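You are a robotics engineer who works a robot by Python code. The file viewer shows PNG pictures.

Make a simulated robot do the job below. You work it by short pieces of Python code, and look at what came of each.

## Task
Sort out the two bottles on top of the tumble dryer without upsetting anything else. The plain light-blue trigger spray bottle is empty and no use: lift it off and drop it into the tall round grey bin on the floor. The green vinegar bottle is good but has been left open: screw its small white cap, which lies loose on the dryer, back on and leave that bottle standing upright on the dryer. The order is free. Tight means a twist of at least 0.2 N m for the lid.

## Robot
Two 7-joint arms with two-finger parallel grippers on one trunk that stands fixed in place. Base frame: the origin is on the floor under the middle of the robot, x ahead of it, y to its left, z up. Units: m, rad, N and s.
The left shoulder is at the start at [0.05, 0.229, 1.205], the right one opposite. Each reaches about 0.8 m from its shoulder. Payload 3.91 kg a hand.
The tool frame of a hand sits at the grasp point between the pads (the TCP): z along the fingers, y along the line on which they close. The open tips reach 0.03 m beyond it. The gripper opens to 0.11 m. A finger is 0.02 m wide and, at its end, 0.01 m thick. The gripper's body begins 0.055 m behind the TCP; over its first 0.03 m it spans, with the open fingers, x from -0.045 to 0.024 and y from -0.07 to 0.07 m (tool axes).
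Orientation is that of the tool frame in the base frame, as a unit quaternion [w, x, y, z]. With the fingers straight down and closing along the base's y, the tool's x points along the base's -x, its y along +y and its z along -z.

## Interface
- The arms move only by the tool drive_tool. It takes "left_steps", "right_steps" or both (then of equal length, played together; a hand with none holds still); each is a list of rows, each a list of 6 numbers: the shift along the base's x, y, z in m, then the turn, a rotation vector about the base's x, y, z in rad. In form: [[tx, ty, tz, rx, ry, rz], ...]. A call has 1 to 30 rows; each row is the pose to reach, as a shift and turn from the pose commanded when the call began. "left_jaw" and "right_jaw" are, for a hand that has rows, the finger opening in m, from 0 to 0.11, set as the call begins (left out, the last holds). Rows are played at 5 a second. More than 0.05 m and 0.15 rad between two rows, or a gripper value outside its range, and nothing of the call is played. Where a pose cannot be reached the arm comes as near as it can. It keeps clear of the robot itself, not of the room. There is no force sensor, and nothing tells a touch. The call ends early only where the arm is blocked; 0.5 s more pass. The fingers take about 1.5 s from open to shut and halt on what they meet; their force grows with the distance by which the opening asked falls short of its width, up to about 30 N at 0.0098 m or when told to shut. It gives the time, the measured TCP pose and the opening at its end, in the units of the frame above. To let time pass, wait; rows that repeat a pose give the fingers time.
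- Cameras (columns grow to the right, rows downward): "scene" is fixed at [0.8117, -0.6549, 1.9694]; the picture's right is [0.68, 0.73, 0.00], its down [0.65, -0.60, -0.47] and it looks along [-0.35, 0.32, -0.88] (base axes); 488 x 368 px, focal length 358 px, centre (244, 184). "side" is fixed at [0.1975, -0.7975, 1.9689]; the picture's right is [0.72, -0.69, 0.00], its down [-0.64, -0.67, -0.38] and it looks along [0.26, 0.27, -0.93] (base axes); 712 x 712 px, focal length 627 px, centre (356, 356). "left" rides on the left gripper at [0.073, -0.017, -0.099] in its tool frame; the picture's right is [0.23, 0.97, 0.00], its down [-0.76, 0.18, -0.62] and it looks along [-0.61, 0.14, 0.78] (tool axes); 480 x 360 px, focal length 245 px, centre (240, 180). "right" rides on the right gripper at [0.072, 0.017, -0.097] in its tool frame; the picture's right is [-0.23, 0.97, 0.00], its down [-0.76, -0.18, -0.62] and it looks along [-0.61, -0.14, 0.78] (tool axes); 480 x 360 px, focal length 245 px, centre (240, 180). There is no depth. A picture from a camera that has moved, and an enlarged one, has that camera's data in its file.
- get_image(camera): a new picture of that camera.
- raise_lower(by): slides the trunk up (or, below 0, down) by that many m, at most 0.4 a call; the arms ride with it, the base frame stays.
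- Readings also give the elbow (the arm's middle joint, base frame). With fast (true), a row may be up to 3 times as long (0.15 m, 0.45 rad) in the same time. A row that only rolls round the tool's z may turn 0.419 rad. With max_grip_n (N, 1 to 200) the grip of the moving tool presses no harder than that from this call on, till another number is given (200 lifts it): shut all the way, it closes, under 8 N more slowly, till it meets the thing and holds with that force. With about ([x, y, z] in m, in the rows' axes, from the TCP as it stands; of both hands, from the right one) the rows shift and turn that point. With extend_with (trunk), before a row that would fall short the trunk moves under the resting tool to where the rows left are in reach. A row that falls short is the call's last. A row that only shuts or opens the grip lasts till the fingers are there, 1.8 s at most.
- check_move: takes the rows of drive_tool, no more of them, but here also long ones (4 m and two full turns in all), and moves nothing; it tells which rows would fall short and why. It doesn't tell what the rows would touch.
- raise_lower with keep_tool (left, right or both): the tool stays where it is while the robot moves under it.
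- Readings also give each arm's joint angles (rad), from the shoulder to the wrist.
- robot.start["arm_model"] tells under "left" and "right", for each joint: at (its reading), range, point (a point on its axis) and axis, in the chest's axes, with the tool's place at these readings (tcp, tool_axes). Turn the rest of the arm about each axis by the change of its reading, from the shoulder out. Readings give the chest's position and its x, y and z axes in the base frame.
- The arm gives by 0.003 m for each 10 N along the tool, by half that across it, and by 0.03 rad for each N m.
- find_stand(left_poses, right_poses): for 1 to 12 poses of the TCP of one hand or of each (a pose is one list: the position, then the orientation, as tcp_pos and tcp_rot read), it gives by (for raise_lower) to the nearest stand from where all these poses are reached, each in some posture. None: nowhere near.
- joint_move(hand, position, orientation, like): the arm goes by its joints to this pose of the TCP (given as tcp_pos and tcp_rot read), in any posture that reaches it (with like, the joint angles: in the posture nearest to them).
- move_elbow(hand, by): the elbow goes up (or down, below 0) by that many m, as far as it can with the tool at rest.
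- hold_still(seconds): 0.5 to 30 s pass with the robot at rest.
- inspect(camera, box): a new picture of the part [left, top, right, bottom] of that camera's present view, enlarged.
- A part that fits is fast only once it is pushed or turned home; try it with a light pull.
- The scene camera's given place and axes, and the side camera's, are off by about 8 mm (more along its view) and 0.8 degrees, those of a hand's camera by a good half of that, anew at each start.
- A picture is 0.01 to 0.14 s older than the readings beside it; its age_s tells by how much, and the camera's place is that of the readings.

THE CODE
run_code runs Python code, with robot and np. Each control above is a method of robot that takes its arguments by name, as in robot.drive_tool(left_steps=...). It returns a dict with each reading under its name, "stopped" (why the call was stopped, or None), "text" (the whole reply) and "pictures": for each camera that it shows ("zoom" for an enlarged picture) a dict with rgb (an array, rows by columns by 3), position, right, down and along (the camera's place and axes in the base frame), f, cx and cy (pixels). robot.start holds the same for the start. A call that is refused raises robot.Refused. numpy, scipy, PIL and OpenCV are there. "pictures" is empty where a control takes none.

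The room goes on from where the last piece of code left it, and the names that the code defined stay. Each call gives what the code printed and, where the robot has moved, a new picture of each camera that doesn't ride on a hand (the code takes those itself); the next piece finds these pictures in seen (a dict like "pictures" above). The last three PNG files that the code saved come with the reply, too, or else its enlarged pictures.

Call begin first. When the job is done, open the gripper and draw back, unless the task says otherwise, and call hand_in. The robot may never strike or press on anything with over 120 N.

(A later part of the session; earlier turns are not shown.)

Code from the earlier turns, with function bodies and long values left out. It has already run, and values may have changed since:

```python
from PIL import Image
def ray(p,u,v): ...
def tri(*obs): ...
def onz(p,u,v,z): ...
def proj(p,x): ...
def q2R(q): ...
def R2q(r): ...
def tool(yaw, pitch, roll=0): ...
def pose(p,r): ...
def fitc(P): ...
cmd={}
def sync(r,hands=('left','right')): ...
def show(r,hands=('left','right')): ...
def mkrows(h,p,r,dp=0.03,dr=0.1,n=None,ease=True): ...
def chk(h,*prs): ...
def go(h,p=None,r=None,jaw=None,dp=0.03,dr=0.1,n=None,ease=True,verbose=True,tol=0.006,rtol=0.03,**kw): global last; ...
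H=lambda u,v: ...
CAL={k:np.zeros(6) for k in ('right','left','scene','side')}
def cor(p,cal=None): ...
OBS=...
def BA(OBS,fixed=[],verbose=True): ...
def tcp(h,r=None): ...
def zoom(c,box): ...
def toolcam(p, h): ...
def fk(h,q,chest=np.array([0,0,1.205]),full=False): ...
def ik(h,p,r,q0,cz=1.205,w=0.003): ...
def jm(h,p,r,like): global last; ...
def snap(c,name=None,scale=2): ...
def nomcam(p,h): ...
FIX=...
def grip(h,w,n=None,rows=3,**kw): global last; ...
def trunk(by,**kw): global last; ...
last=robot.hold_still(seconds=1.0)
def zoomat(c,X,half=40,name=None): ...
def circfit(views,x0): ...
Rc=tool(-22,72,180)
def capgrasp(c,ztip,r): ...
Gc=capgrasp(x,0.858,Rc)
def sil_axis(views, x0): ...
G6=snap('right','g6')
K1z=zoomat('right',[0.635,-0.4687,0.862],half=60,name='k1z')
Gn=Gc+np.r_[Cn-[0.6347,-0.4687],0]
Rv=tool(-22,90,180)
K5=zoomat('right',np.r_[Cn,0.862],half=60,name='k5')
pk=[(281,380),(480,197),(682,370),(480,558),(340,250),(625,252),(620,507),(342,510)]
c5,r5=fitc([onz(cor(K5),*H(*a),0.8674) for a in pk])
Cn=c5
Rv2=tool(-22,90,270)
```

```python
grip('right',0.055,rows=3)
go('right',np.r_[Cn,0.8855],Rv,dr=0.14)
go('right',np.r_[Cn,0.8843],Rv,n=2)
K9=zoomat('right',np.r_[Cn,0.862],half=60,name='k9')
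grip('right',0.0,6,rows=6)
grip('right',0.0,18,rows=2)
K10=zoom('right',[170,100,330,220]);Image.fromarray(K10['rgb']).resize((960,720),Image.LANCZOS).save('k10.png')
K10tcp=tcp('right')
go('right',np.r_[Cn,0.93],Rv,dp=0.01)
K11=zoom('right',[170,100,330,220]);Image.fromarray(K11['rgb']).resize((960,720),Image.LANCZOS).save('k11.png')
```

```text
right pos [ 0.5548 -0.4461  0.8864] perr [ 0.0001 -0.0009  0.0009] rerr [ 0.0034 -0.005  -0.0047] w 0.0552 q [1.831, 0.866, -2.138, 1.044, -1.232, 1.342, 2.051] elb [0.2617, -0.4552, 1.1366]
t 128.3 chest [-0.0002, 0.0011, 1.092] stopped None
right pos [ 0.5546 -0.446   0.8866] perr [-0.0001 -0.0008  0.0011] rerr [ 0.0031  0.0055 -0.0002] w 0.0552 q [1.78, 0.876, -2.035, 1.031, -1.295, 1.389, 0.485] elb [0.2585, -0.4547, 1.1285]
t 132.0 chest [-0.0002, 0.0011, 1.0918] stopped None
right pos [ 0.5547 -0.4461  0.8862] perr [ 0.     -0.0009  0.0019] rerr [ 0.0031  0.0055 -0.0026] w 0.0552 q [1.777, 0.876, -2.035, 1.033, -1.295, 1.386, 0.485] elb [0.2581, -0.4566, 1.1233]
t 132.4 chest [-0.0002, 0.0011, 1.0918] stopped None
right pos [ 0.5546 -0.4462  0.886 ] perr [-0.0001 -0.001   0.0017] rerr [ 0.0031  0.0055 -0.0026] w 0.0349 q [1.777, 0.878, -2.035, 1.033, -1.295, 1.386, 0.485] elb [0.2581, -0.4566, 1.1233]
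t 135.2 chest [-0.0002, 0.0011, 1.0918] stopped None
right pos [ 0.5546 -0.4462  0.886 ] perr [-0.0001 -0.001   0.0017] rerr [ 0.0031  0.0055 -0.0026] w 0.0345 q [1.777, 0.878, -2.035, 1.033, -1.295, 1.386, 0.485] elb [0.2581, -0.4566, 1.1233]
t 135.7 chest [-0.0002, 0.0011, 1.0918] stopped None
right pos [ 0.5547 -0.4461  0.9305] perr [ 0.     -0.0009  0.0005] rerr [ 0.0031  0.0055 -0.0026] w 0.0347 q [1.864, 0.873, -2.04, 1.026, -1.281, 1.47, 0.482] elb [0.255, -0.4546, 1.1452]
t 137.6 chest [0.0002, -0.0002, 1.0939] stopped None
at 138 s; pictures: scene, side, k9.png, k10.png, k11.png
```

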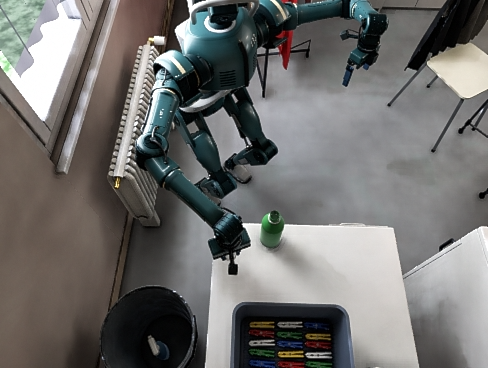

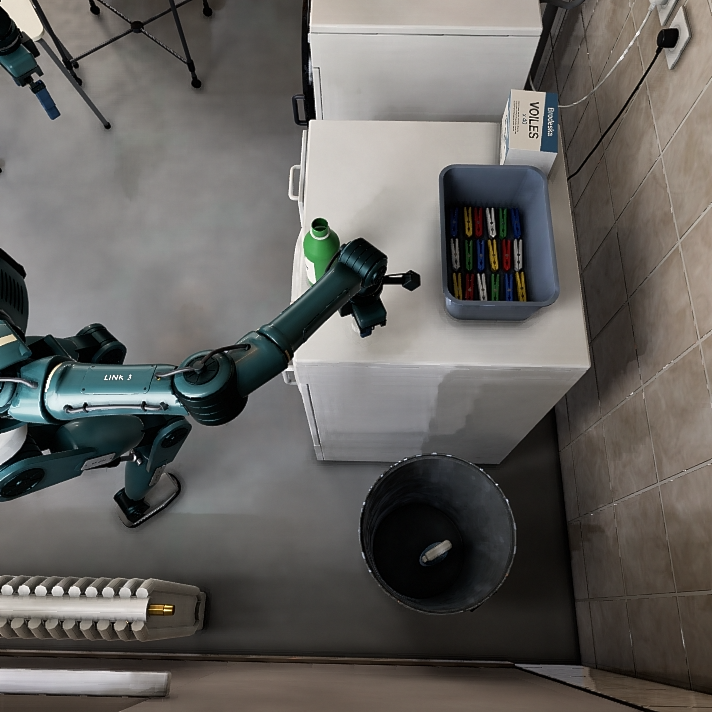

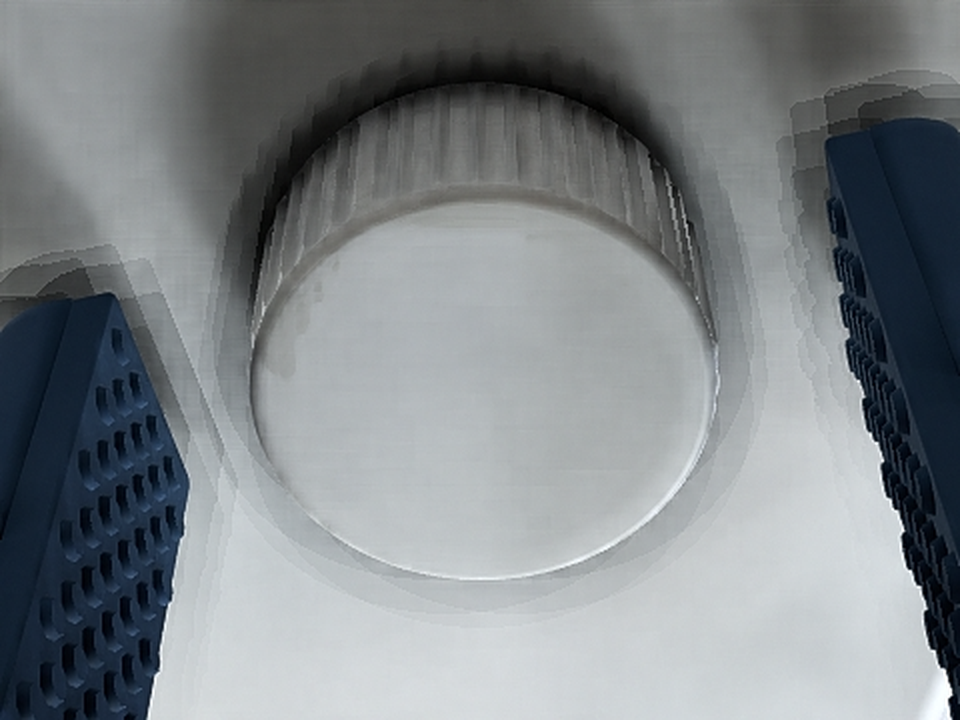

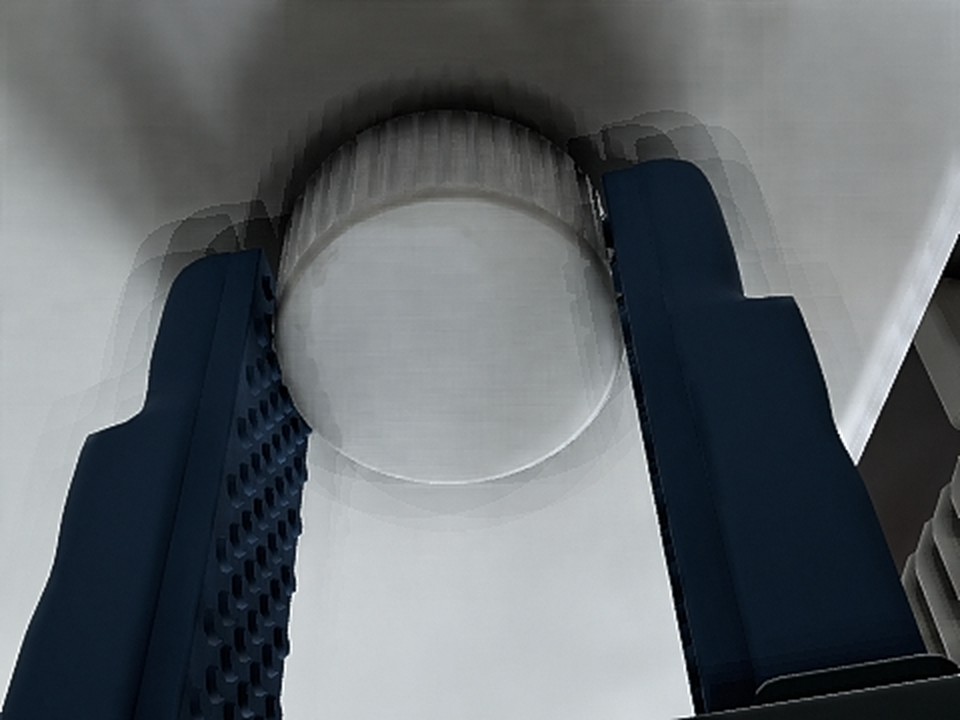

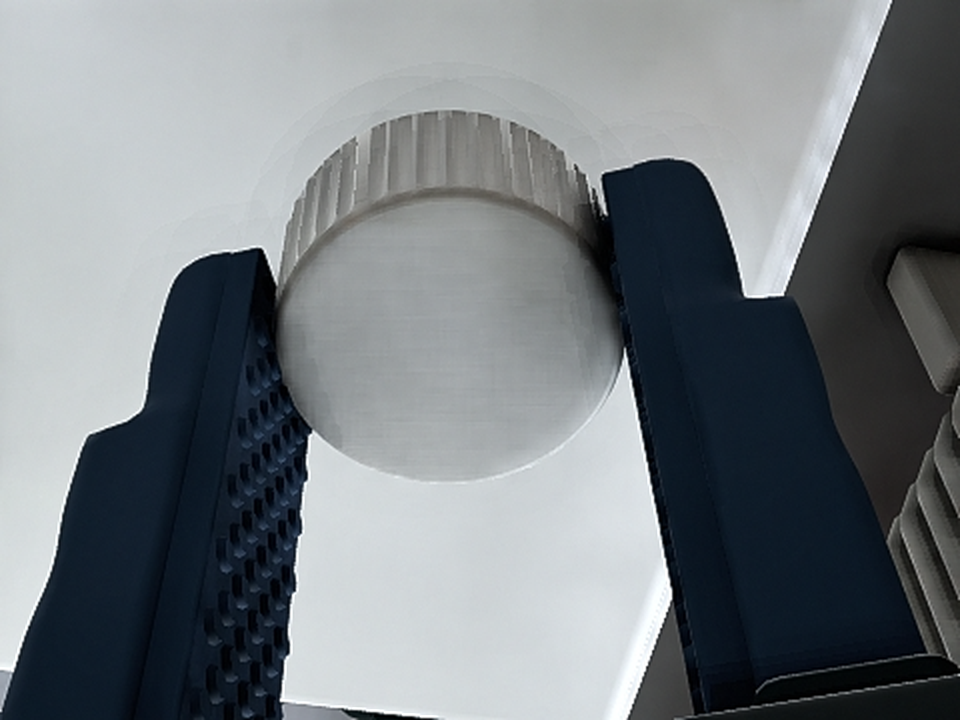

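```python
chk('right',([0.54,-0.45,1.10],Rv))
go('right',[0.54,-0.45,1.10],Rv,dp=0.025)
go('right',None,tool(-22,90,90),dr=0.14)
go('right',None,tool(0,90,10),dr=0.14)
print(last['text'])
RL=tool(-48,8,180);azl=RL.apply([0,0,1])
PL=np.array([0.592,-0.303,0.94])-0.008*azl
cz=last['chest position'][2]
qL=np.array([1.3,-0.33,-1.56,0.82,-0.11,-0.29,-1.69])
for d in (0,0.05,0.1,0.15):
    qL,e,el=ik('left',PL-d*azl,RL,qL,cz);print(d,qL.round(2),round(e,4),el)
pI=np.array([0.50,0.0,1.0]);rI=tool(-45,10,180)
qI,e,el=ik('left',pI,rI,qL,cz);print(qI.round(2),e,el)
q0=np.array(last['left_joint angles'])
for s in np.linspace(0,1,6): 
    a,b,pts=fk('left',q0+(qI-q0)*s,np.array([0,0,cz]),full=True);print(a,pts[3],pts[5])
```

```text
every row is in reach
right pos [ 0.5387 -0.4507  1.1006] perr [-0.0013 -0.0007  0.0006] rerr [ 0.0031  0.0055 -0.0026] w 0.0347 q [2.119, 0.785, -1.963, 0.838, -1.292, 1.836, 0.4] elb [0.2493, -0.4336, 1.2073]
t 140.2 chest [0.0001, -0.0003, 1.0939] stopped None
right pos [ 0.5392 -0.4502  1.1005] perr [-0.0008 -0.0002  0.0005] rerr [-0.0056  0.0011 -0.0047] w 0.0347 q [2.094, 0.794, -1.897, 0.845, -1.342, 1.854, -1.159] elb [0.2507, -0.4359, 1.2023]
t 143.8 chest [-0.0004, 0.0008, 1.0932] stopped None
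right pos [ 0.5392 -0.4503  1.101 ] perr [-0.0008 -0.0003  0.001 ] rerr [-0.0025 -0.0058 -0.0097] w 0.0347 q [2.065, 0.803, -1.817, 0.846, -1.395, 1.876, -2.93] elb [0.255, -0.4367, 1.1934]
t 148.1 chest [-0.0004, 0.0008, 1.0931] stopped None
time: 148.1
left_tcp_pos: [0.3991, 0.3191, 1.0361]
left_tcp_rot: [0.0, 0.0, 1.0, 0.001]
left_grip_width: 0.1101
left_joint angles: [1.559, 1.133, -1.107, 1.913, -1.415, 1.998, -2.328]
left_elbow: [0.1966, 0.5031, 1.1005]
right_tcp_pos: [0.5392, -0.4503, 1.101]
right_tcp_rot: [0.003, 0.092, 0.996, -0.001]
right_grip_width: 0.0347
right_joint angles: [2.065, 0.803, -1.817, 0.846, -1.395, 1.876, -2.93]
right_elbow: [0.255, -0.4367, 1.1934]
right joints allow a turn about the tool's z of: [5.934, 0.0]
trunk travel left (down, up): [-0.312, 0.191]
chest position: [-0.0004, 0.0008, 1.0931]
chest axes: [[1.0, 0.0, 0.0], [0.0, 1.0, 0.0], [0.0, 0.0, 1.0]]
0 [ 1.27 -0.34 -1.56  0.8  -0.19 -0.31 -1.62] 0.0001 [0.3227 0.1068 1.0083]
0.05 [ 1.26 -0.14 -1.56  1.19 -0.13 -0.5  -1.7 ] 0.0 [0.3394 0.1659 0.9995]
0.1 [ 1.24  0.01 -1.55  1.47 -0.12 -0.63 -1.73] 0.0 [0.3437 0.2125 0.9933]
0.15 [ 1.23  0.14 -1.55  1.72 -0.11 -0.74 -1.76] 0.0 [0.3417 0.2532 0.9889]
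[ 1.36  0.74 -1.54  2.1   0.09 -0.6  -1.8 ] 4.209425162808796e-06 [0.2881 0.4221 1.0427]
[0.399  0.3186 1.0373] [0.1977 0.5022 1.1003] [0.3989 0.3184 1.2273]
[0.4025 0.18   1.0239] [0.2196 0.4892 1.0917] [0.4101 0.2771 1.1871]
[0.3951 0.071  1.0552] [0.2398 0.4746 1.0814] [0.412  0.2369 1.1464]
[0.4164 0.0098 1.0906] [0.2581 0.4585 1.0697] [0.4051 0.1988 1.1064]
[ 0.4655 -0.0104  1.0785] [0.2742 0.4409 1.0567] [0.39   0.1637 1.0683]
[ 0.5 -0.   1. ] [0.2881 0.4221 1.0427] [0.3678 0.1324 1.033 ]
at 148 s; pictures: scene, side
```

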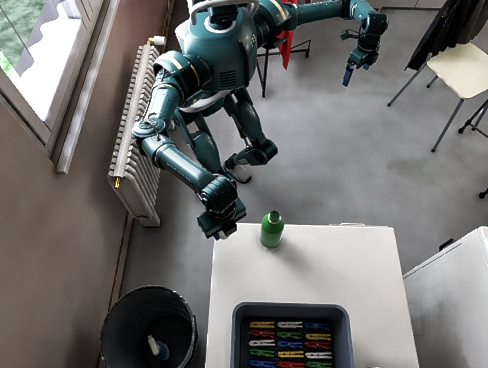

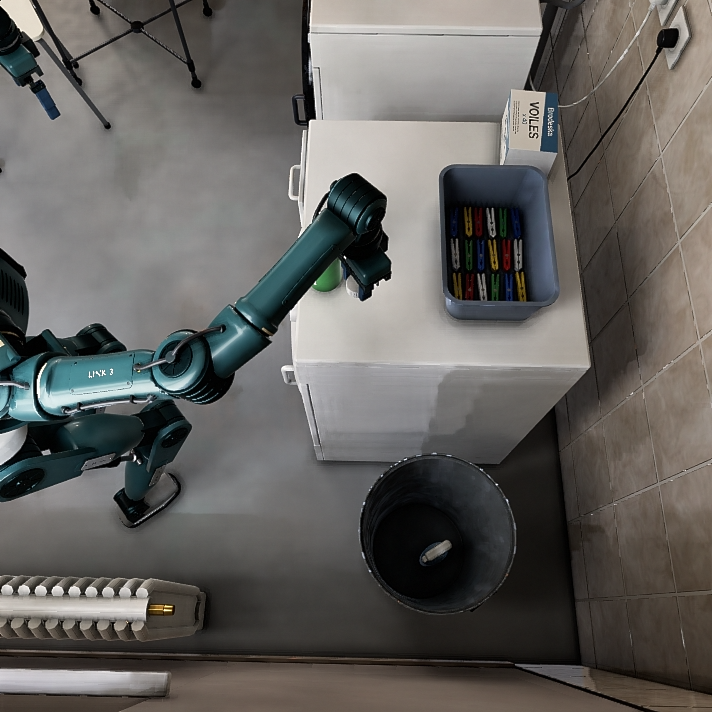

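```python
go('right',None,tool(0,90,40),dr=0.14)
jm('left',pI,rI,qI)
chk('left',(PL-0.12*azl,RL),(PL,RL))
go('left',PL-0.12*azl,RL,dp=0.025,jaw=0.11)
L2=snap('left','l2')
```

```text
right pos [ 0.539  -0.4506  1.1005] perr [-0.001  -0.0006  0.0005] rerr [-0.007  -0.0017 -0.0061] w 0.0347 q [2.084, 0.799, -1.868, 0.848, -1.363, 1.861, -2.41] elb [0.2529, -0.4388, 1.199]
t 149.8 chest [-0.0004, 0.0008, 1.0936] stopped None
left pos [0.5006 0.001  1.0013] perr [0.0006 0.001  0.0013] rerr [-0.0005  0.0034 -0.0007] w 0.1101 q [1.349, 0.733, -1.538, 2.101, 0.091, -0.6, -1.799] elb [0.29, 0.423, 1.0429]
t 153.6 chest [-0.0008, 0.0001, 1.0946] stopped None
every row is in reach
left pos [ 0.5087 -0.2098  0.9577] perr [ 0.0015 -0.001  -0.0001] rerr [-0.0004  0.0032 -0.0018] w 0.1101 q [1.225, 0.068, -1.543, 1.573, -0.113, -0.674, -1.754] elb [0.3458, 0.2299, 0.9893]
t 156.5 chest [-0.0008, 0.0001, 1.0946] stopped None
at 157 s; pictures: scene, side, l2.png
```

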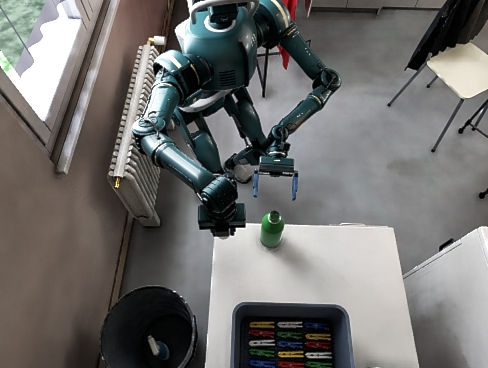

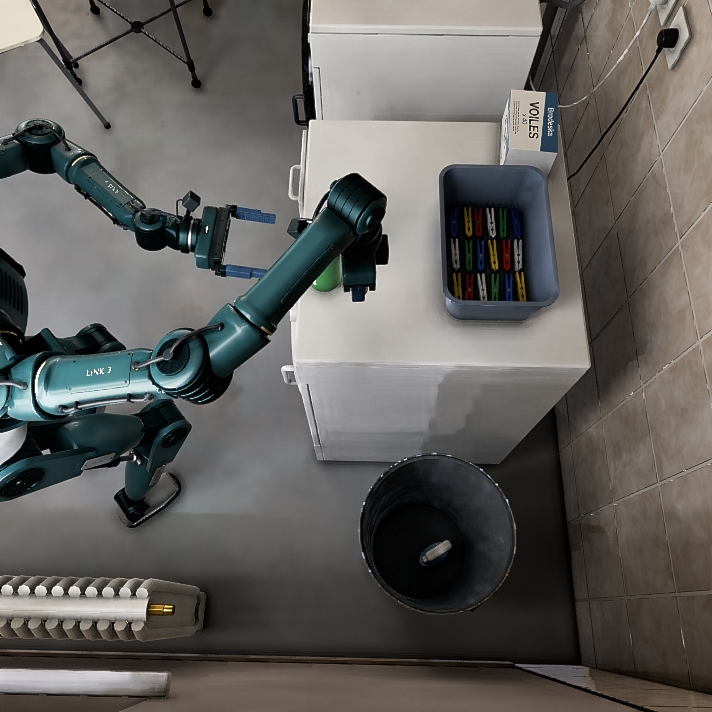

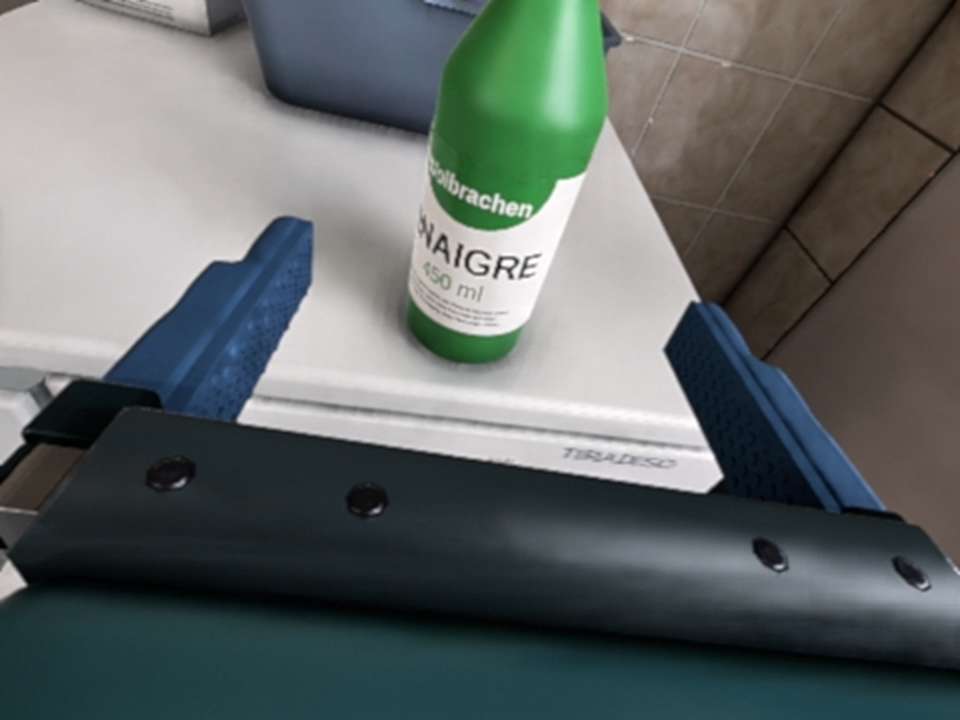

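```python
FIX+=[(nomcam(L2,'left'),[0.01,-0.055,0.03],*H(312,221),1.7),(nomcam(L2,'left'),[-0.01,-0.055,0.03],*H(312,283),1.7),
      (nomcam(L2,'left'),[0.01,0.055,0.03],*H(692,302),1.7),(nomcam(L2,'left'),[-0.01,0.055,0.03],*H(664,349),1.7)]
P=BA(OBS,FIX,verbose=False);print(CAL)
print('R base',fitc([onz(cor(G6),*H(*a),0.853) for a in [(462,335),(505,351),(550,338),(576,295)]]))
print('L base',fitc([onz(cor(L2),*H(*a),0.853) for a in [(407,320),(430,351),(470,363),(515,345)]]))
vR=(G6,[H(345,143),H(385,210),H(445,310),H(565,100),H(570,200),H(576,290)]);vL=(L2,[H(437,100),H(408,290),H(600,135),H(535,305)])
print(sil_axis([vR,vL],[.592,-.303,.034]))
print(sil_axis([vR],[.592,-.303,.034]),sil_axis([vL],[.592,-.303,.034]))
```

```text
{'right': array([-0.0017, -0.0007, -0.0111,  0.0011, -0.0091,  0.0021]), 'left': array([-0.0069, -0.002 ,  0.0039,  0.0003, -0.0015,  0.0004]), 'scene': array([ 0.0057, -0.0028, -0.0013,  0.0007,  0.014 ,  0.0042]), 'side': array([ 0.0012,  0.0021,  0.0042,  0.0004,  0.0029, -0.0031])}
R base (array([ 0.5925, -0.3044]), np.float64(0.03424053498066843))
L base (array([ 0.5906, -0.3045]), np.float64(0.03267799315230291))
(array([ 0.5905, -0.3041,  0.0335]), array([-0.6, -0.3,  0.4,  0.2, -0.3, -0.4,  0.3,  0.1, -0.4,  1.1]))
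(array([ 0.4647, -0.2773,  0.    ]), array([-0., -0.,  0.,  0., -0., -0.])) (array([ 0.4701, -0.1303,  0.    ]), array([-0., -0., -0., -0.]))
at 157 s; pictures: none, as the robot has not moved
```

```python
PL=np.array([0.5915,-0.3042,0.94])-0.008*azl
go('left',PL,RL,dp=0.015)
L3=snap('left','l3')
zA=zoom('scene',[240,190,310,260])
grip('left',0.0,6,rows=8)
grip('left',0.0,200,rows=3)
L4=snap('left','l4')
zB=zoom('scene',[240,190,310,260])
Image.fromarray(np.hstack([zA['rgb'],zB['rgb']])).save('zab.png')
```

```text
left pos [ 0.5862 -0.2988  0.9408] perr [ 0.     -0.0005 -0.0003] rerr [ 0.0008  0.0027 -0.0032] w 0.1101 q [1.236, -0.347, -1.503, 0.789, -0.178, -0.302, -1.709] elb [0.3211, 0.1038, 1.006]
t 159.6 chest [-0.0008, 0.0001, 1.0946] stopped None
left pos [ 0.5862 -0.2989  0.9408] perr [ 0.     -0.0006 -0.0003] rerr [ 0.0008  0.0027 -0.0032] w 0.0674 q [1.236, -0.347, -1.503, 0.787, -0.178, -0.3, -1.709] elb [0.3211, 0.1038, 1.006]
t 164.3 chest [-0.0008, 0.0001, 1.0946] stopped None
left pos [ 0.5862 -0.2989  0.9408] perr [ 0.     -0.0006 -0.0003] rerr [ 0.0008  0.0027 -0.0032] w 0.0673 q [1.236, -0.347, -1.503, 0.787, -0.178, -0.302, -1.709] elb [0.3211, 0.1038, 1.006]
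t 165.0 chest [-0.0008, 0.0001, 1.0946] stopped None
at 165 s; pictures: scene, side, l3.png, l4.png, zab.png
```

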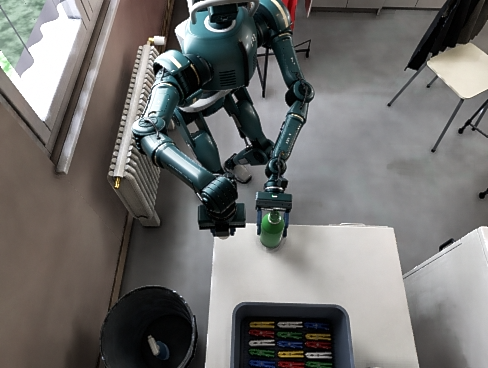

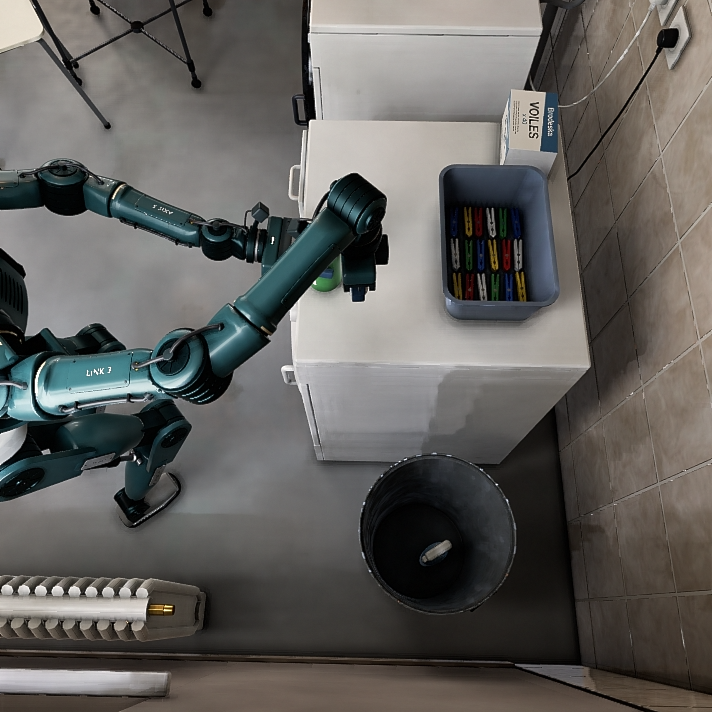

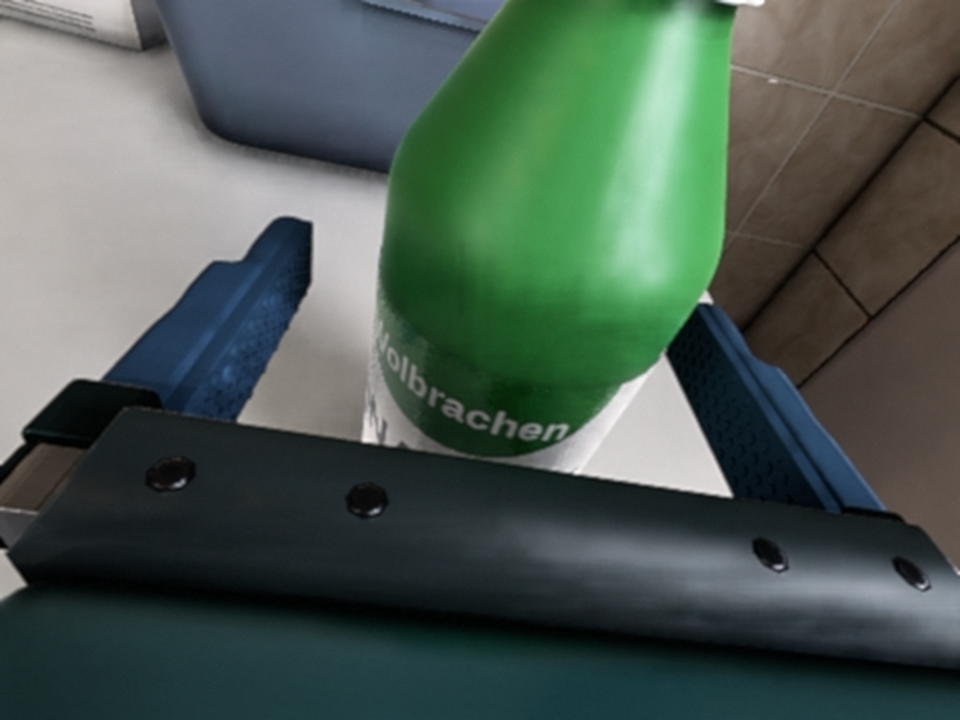

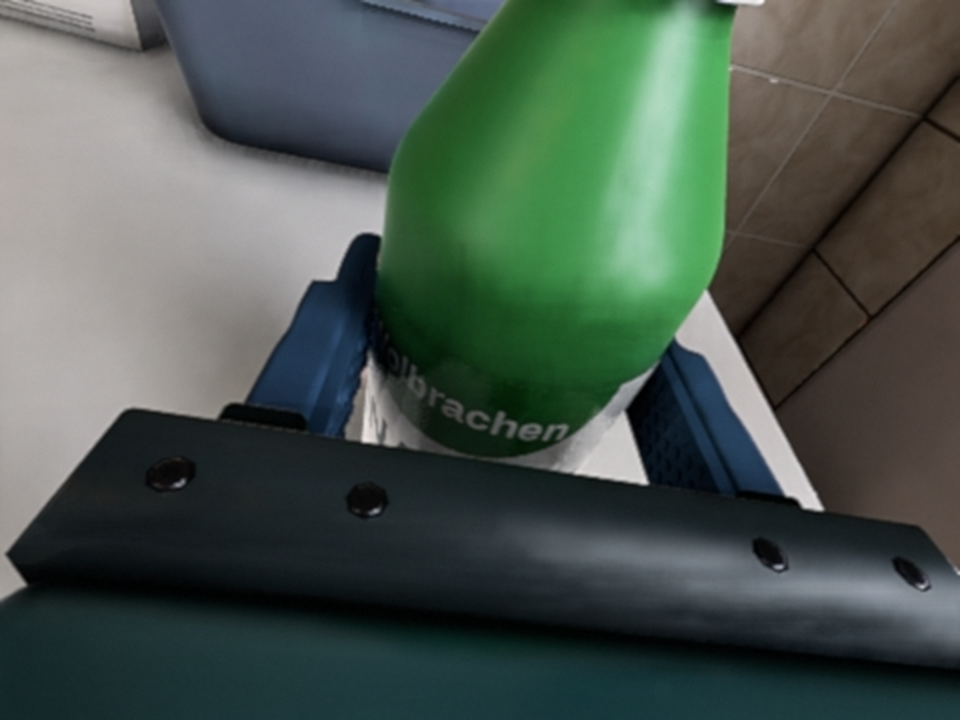

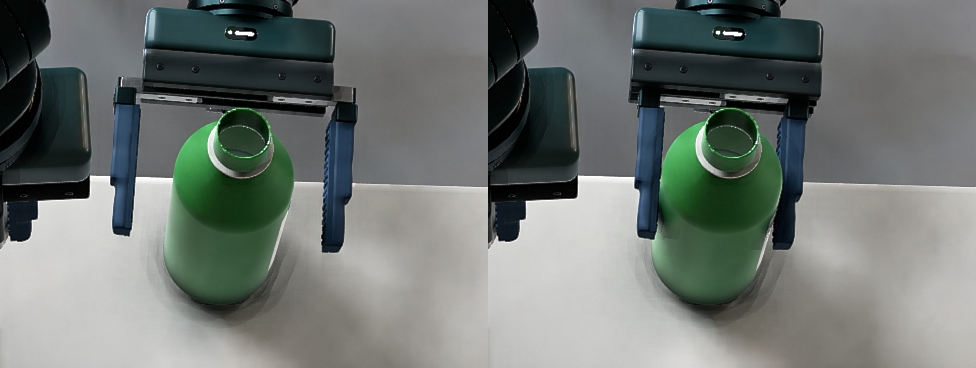

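```python
M0=np.array([0.5915,-0.3042,1.036])
W=[([0.572,-0.338,1.095],tool(0,90,120)),([0.56,-0.315,1.095],tool(0,90,180))]
chk('right',*W)
go('right',*W[0],dr=0.14,dp=0.02)
M1=zoomat('right',M0-[0,0,0.008],half=56,name='m1')
go('right',*W[1],dr=0.14,dp=0.02)
M2=zoomat('right',M0-[0,0,0.008],half=56,name='m2')
```

```text
every row is in reach
right pos [ 0.5721 -0.3369  1.097 ] perr [0.0001 0.0011 0.002 ] rerr [-0.0025 -0.0037 -0.0027] w 0.0347 q [2.046, 0.621, -1.861, 0.901, -1.269, 1.803, -0.785] elb [0.2896, -0.3932, 1.2072]
t 168.3 chest [-0.0008, 0.0001, 1.0946] stopped None
right pos [ 0.559  -0.3155  1.0964] perr [-0.001  -0.0005  0.0014] rerr [0.002 0.    0.   ] w 0.0347 q [2.121, 0.628, -1.96, 1.016, -1.171, 1.761, 0.34] elb [0.2755, -0.3952, 1.2185]
t 171.0 chest [-0.0003, 0.0005, 1.0906] stopped None
at 171 s; pictures: scene, side, m1.png, m2.png
```

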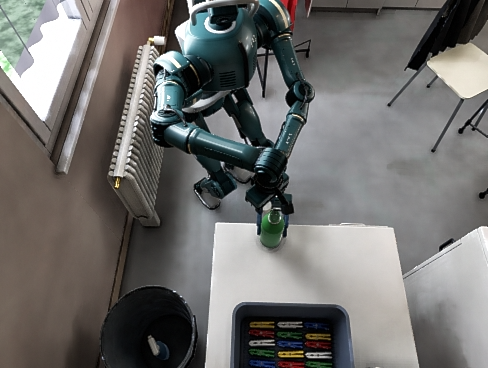

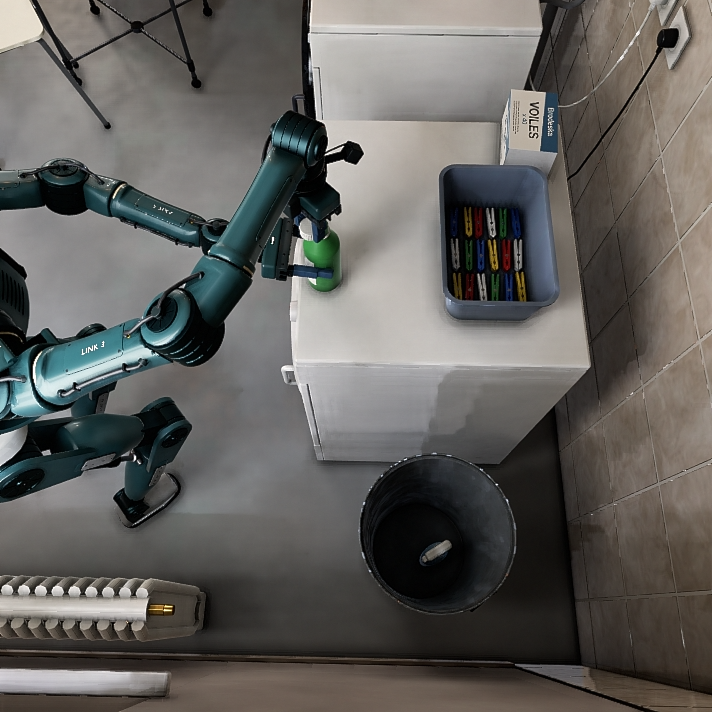

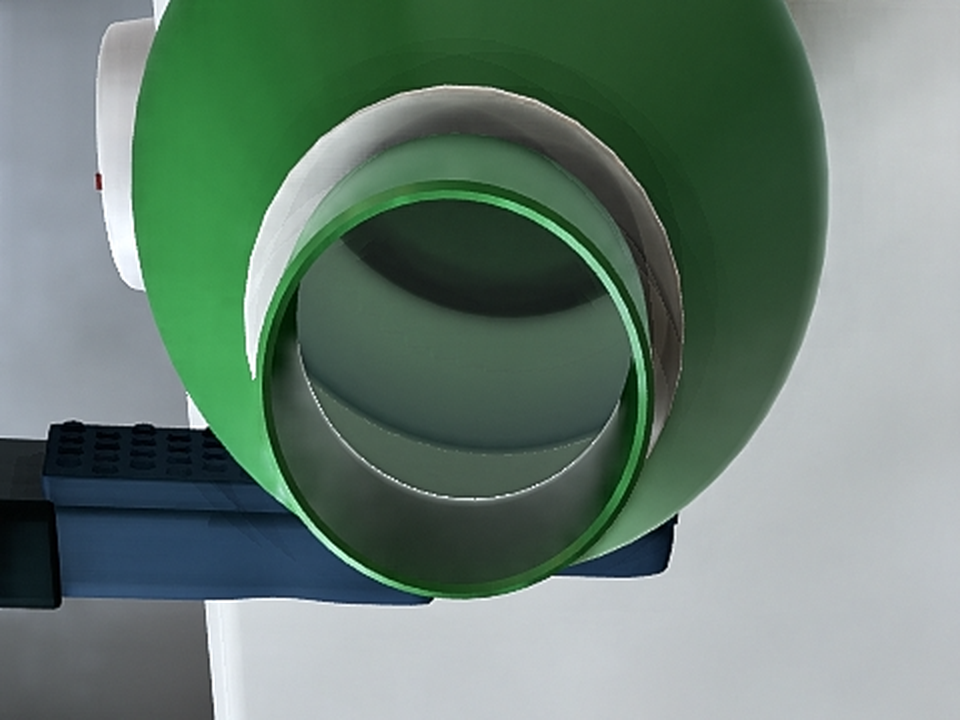

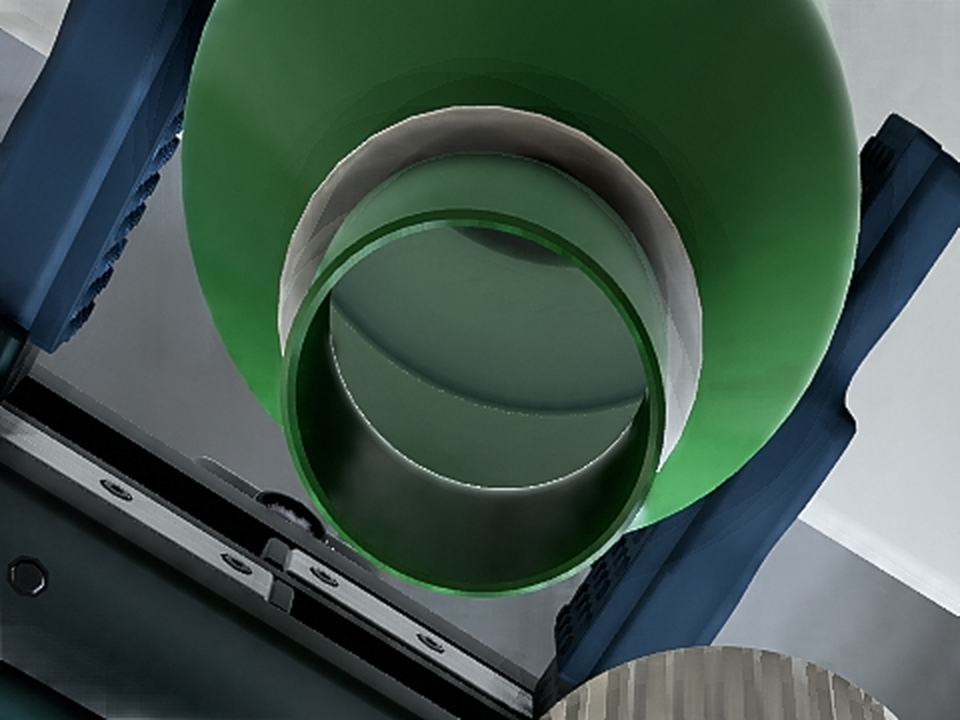

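```python
m1=[H(*a) for a in [(257,380),(450,180),(652,400),(460,598),(310,245),(595,245),(600,535),(315,535)]]
m2=[H(*a) for a in [(281,395),(465,209),(665,415),(480,597),(335,262),(605,268),(612,547),(340,540)]]
xm,e=circfit([(M1,m1),(M2,m2)],[.5915,-.304,1.036,.015]);print(xm,e)
for z_ in (1.033,1.036,1.039): print(z_,fitc([onz(cor(M1),*a,z_) for a in m1]),fitc([onz(cor(M2),*a,z_) for a in m2]))
Mc=xm[:2].copy()
W=[(np.r_[Mc,1.088],tool(0,90,110)),(np.r_[Mc,1.083],tool(0,90,42))]
chk('right',*W)
go('right',*W[0],dr=0.14,dp=0.01)
go('right',*W[1],dr=0.14,dp=0.01)
M3=zoomat('right',M0+[0,0,0.004],half=64,name='m3')
zA=zoom('scene',[245,185,305,235]);zB=zoom('side',[285,190,355,260])
Image.fromarray(zA['rgb']).resize((976,736),Image.LANCZOS).save('za.png');Image.fromarray(zB['rgb']).save('zb.png')
print(last['text'])
```

```text
[ 0.5895 -0.3037  1.0359  0.0149] [-0.  -0.2 -0.3  0.1 -0.3 -0.2 -0.1  0.3  0.1  0.3 -0.1 -0.2  0.2  0.3
 -0.1  0.3]
1.033 (array([ 0.5886, -0.3042]), np.float64(0.01511831836303098)) (array([ 0.5888, -0.3031]), np.float64(0.015302659949392255))
1.036 (array([ 0.5893, -0.3037]), np.float64(0.01484802691769357)) (array([ 0.5897, -0.3037]), np.float64(0.015029565559766903))
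1.039 (array([ 0.5899, -0.3032]), np.float64(0.014577735472381519)) (array([ 0.5906, -0.3042]), np.float64(0.014756471170151235))
every row is in reach
right pos [ 0.5896 -0.3046  1.0881] perr [ 0.0001 -0.0009  0.0001] rerr [-0.0016 -0.0011 -0.0063] w 0.0347 q [2.018, 0.518, -1.862, 0.819, -1.25, 1.789, -0.935] elb [0.3054, -0.3638, 1.2075]
t 174.2 chest [0.0007, -0.0006, 1.0911] stopped None
right pos [ 0.5896 -0.3045  1.0845] perr [ 0.0001 -0.0008  0.0015] rerr [-0.0014 -0.0037 -0.0016] w 0.0347 q [1.99, 0.532, -1.808, 0.838, -1.293, 1.796, -2.112] elb [0.305, -0.3676, 1.1991]
t 177.1 chest [0.0001, 0.0007, 1.0932] stopped None
time: 177.1
left_tcp_pos: [0.5862, -0.299, 0.9408]
left_tcp_rot: [0.268, 0.689, -0.309, 0.598]
left_grip_width: 0.0673
left_joint angles: [1.243, -0.346, -1.508, 0.792, -0.166, -0.305, -1.71]
left_elbow: [0.3206, 0.1046, 0.9983]
right_tcp_pos: [0.5896, -0.3045, 1.0845]
right_tcp_rot: [0.002, 0.359, 0.933, 0.0]
right_grip_width: 0.0347
right_joint angles: [1.99, 0.532, -1.808, 0.838, -1.293, 1.796, -2.112]
right_elbow: [0.305, -0.3676, 1.1991]
right joints allow a turn about the tool's z of: [5.236, -0.873]
trunk travel left (down, up): [-0.312, 0.191]
chest position: [0.0001, 0.0007, 1.0932]
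chest axes: [[1.0, 0.0, 0.0], [0.0, 1.0, 0.0], [0.0, 0.0, 1.0]]
at 177 s; pictures: scene, side, m3.png, za.png, zb.png
```

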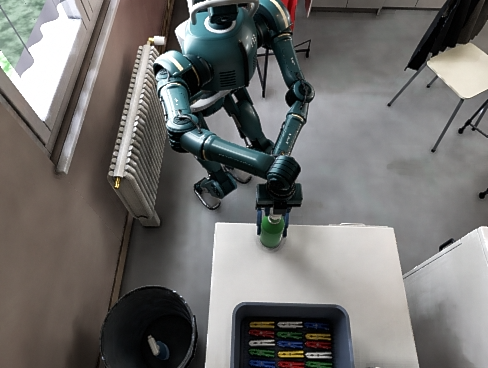

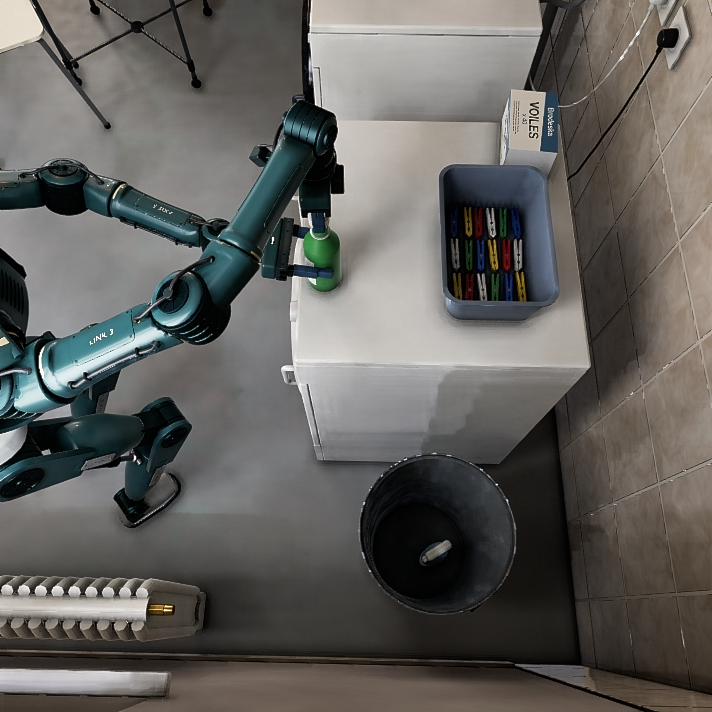

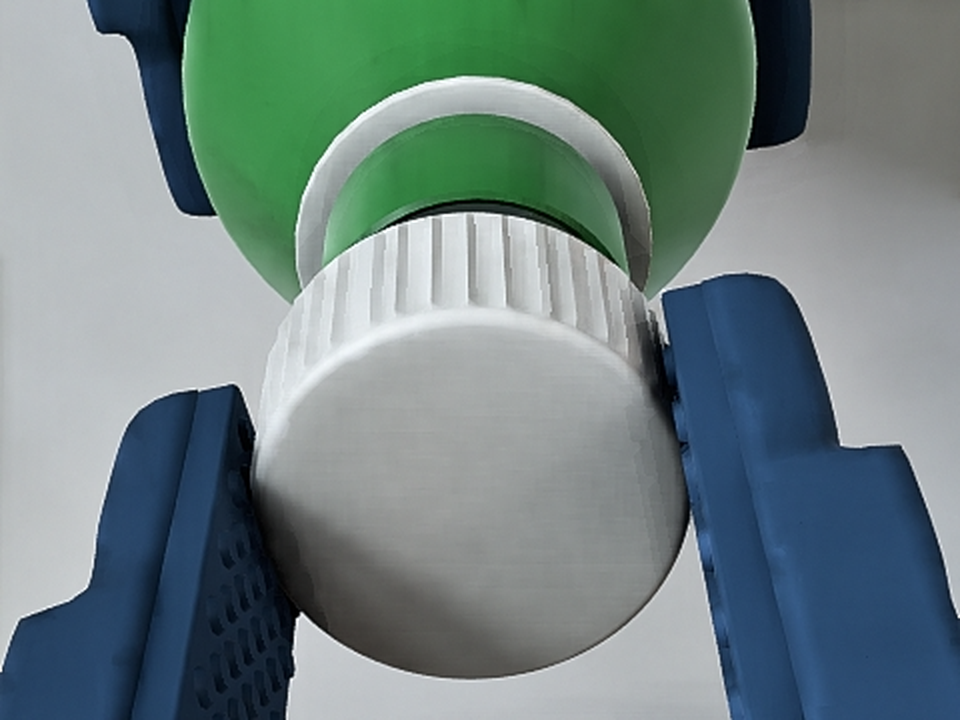

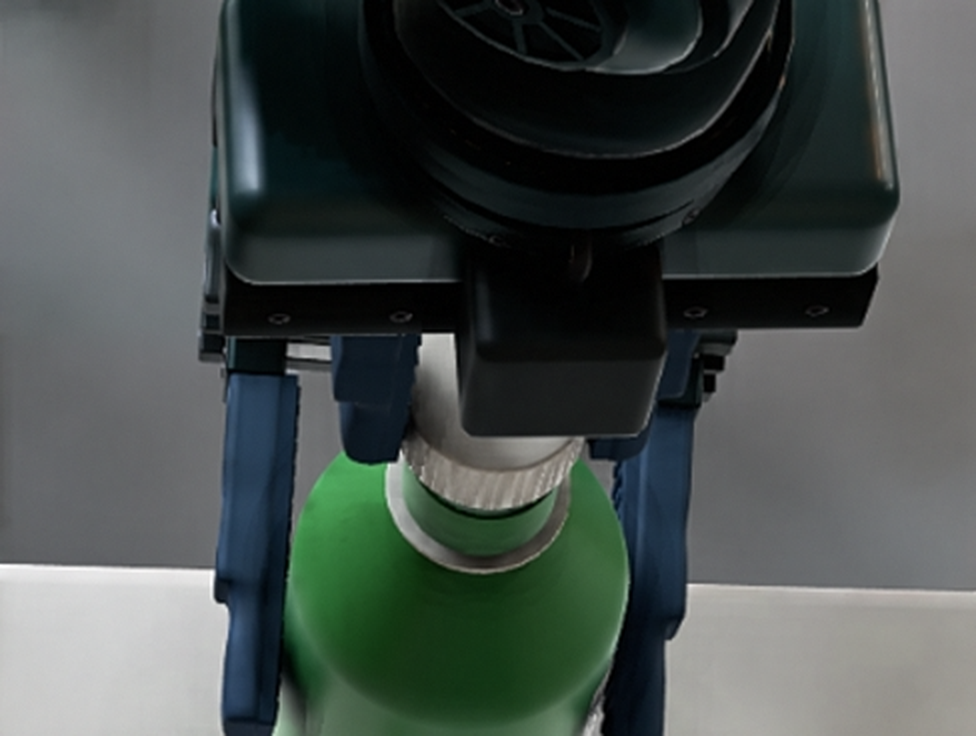

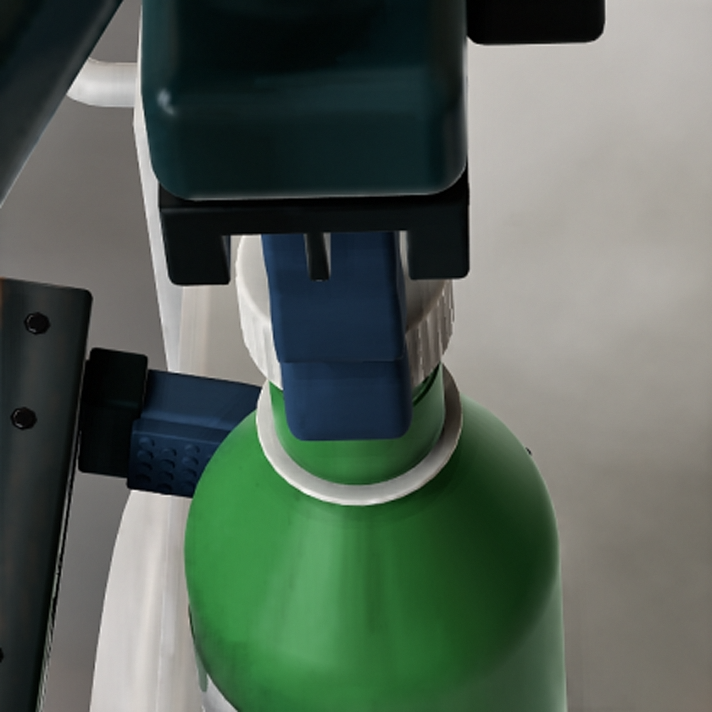

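```python
c1=[H(*a) for a in [(245,310),(455,85),(683,330),(310,140),(610,150)]];c2=[H(*a) for a in [(278,330),(480,105),(702,350),(340,160),(635,170)]]
c3=[H(*a) for a in [(296,245),(473,76),(652,245),(345,128),(602,128)]]
xc,e=circfit([(M1,c1),(M2,c2),(M3,c3)],[.5895,-.304,1.02,.018]);print('collar',xc,e)
for Mv,cc in((M1,c1),(M2,c2),(M3,c3)):print(fitc([onz(cor(Mv),*a,xc[2]) for a in cc]))
ct=[H(*a) for a in [(252,490),(475,308),(693,490),(472,679),(310,372),(640,372),(630,622),(315,625)]]
for z_ in (1.064,1.066,1.068):print('cap top',z_,fitc([onz(cor(M3),*a,z_) for a in ct]))
def lat(p,pts,X):
    # signed sideways offset (m) of a vertical cylinder's axis from X, given a left and a right silhouette point
    o=[];
    for u,v in pts:
        a,d=ray(cor(p),u,v);n=np.array([-d[1],d[0]]);n/=np.linalg.norm(n);o.append((a[:2]-X[:2])@n)
    return n.round(2),round(np.mean(o)*1000,2),round(abs(o[0]-o[1])*500,2)
print('side cap',lat(zB,[(238,300),(454,300)],Mc),'neck',lat(zB,[(269,400),(445,400)],Mc),'collar',lat(zB,[(257,420),(463,420)],Mc))
print('scene cap',lat(zA,[H(401,445),H(585,450)],Mc),'neck',lat(zA,[H(405,495),H(556,510)],Mc),'collar',lat(zA,[H(386,485),H(571,500)],Mc))
print('hand cap',lat(M3,[H(252,490),H(693,490)],Mc),'neck',lat(M3,[H(325,250),H(625,250)],Mc),'collar',lat(M3,[H(296,245),H(652,245)],Mc))
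```

```text
collar [ 0.5903 -0.3035  1.0197  0.0178] [ 0.5 -0.3 -0.7  0.5 -0.6 -0.3  0.3  0.4  0.   0.7 -0.4 -0.1  0.4 -0.3
 -0. ]
(array([ 0.5898, -0.3031]), np.float64(0.017680943646169015))
(array([ 0.5906, -0.304 ]), np.float64(0.01780014102622854))
(array([ 0.5907, -0.3034]), np.float64(0.017722916475881784))
cap top 1.064 (array([ 0.5909, -0.3048]), np.float64(0.017884677351762038))
cap top 1.066 (array([ 0.5901, -0.3037]), np.float64(0.01759891058351544))
cap top 1.068 (array([ 0.5893, -0.3027]), np.float64(0.017313143815274393))
side cap (array([-0.77,  0.64]), np.float64(-0.1), np.float64(18.23)) neck (array([-0.77,  0.64]), np.float64(-0.47), np.float64(15.24)) collar (array([-0.77,  0.64]), np.float64(-0.71), np.float64(17.92))
scene cap (array([-0.86, -0.5 ]), np.float64(-2.31), np.float64(17.25)) neck (array([-0.86, -0.51]), np.float64(-2.32), np.float64(14.73)) collar (array([-0.86, -0.51]), np.float64(-1.47), np.float64(17.9))
hand cap (array([0.66, 0.75]), np.float64(0.44), np.float64(17.38)) neck (array([0.68, 0.73]), np.float64(1.2), np.float64(14.63)) collar (array([0.66, 0.75]), np.float64(1.07), np.float64(17.33))
at 177 s; pictures: none, as the robot has not moved
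```

```python
Mc=Mc+[0.0005,0.0001]
roll=5
go('right',np.r_[Mc,1.078],tool(0,90,roll),dr=0.12,dp=0.005)
BOX=[170,80,330,200]
def capview(name=None):
    p=zoom('right',BOX)
    if name: Image.fromarray(p['rgb']).resize((960,720),Image.LANCZOS).save(name+'.png')
    return p
V=[capview()]
for z_ in (1.072,1.068,1.065,1.062):
    go('right',np.r_[Mc,z_],n=3,verbose=False)
    p,r=tcp('right');v=capview();V.append(v)
    print(z_,p-cmd['right'][0],(r*cmd['right'][1].inv()).as_rotvec(),'camz',v['position'][2]-z_,last['right_joint angles'])
Image.fromarray(np.vstack([np.hstack([V[1]['rgb'],V[2]['rgb']]),np.hstack([V[3]['rgb'],V[4]['rgb']])])).save('steps.png')
```

```text
right pos [ 0.5901 -0.3042  1.0772] perr [ 0.0001 -0.0006 -0.0008] rerr [ 0.002  -0.0001 -0.0028] w 0.0347 q [1.962, 0.545, -1.758, 0.852, -1.33, 1.801, -2.745] elb [0.3065, -0.3722, 1.1951]
t 179.1 chest [0.0001, 0.0007, 1.0932] stopped None
1.072 [ 0.0009 -0.0005  0.0004] [ 0.004  -0.0002 -0.0068] camz 0.09809999999999985 [1.953, 0.548, -1.759, 0.857, -1.332, 1.791, -2.742]
1.068 [-0.0007 -0.0016  0.    ] [ 0.004  -0.0002 -0.0068] camz 0.0968 [1.948, 0.557, -1.759, 0.873, -1.333, 1.782, -2.735]
1.065 [ 0.0015 -0.0005  0.0006] [ 0.002  -0.0001 -0.0068] camz 0.09850000000000003 [1.944, 0.559, -1.759, 0.88, -1.333, 1.778, -2.733]
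1.062 [ 0.0013 -0.0004  0.0002] [ 0.004  -0.0002 -0.0068] camz 0.09870000000000001 [1.939, 0.562, -1.759, 0.887, -1.335, 1.773, -2.73]
at 183 s; pictures: scene, side, steps.png
```

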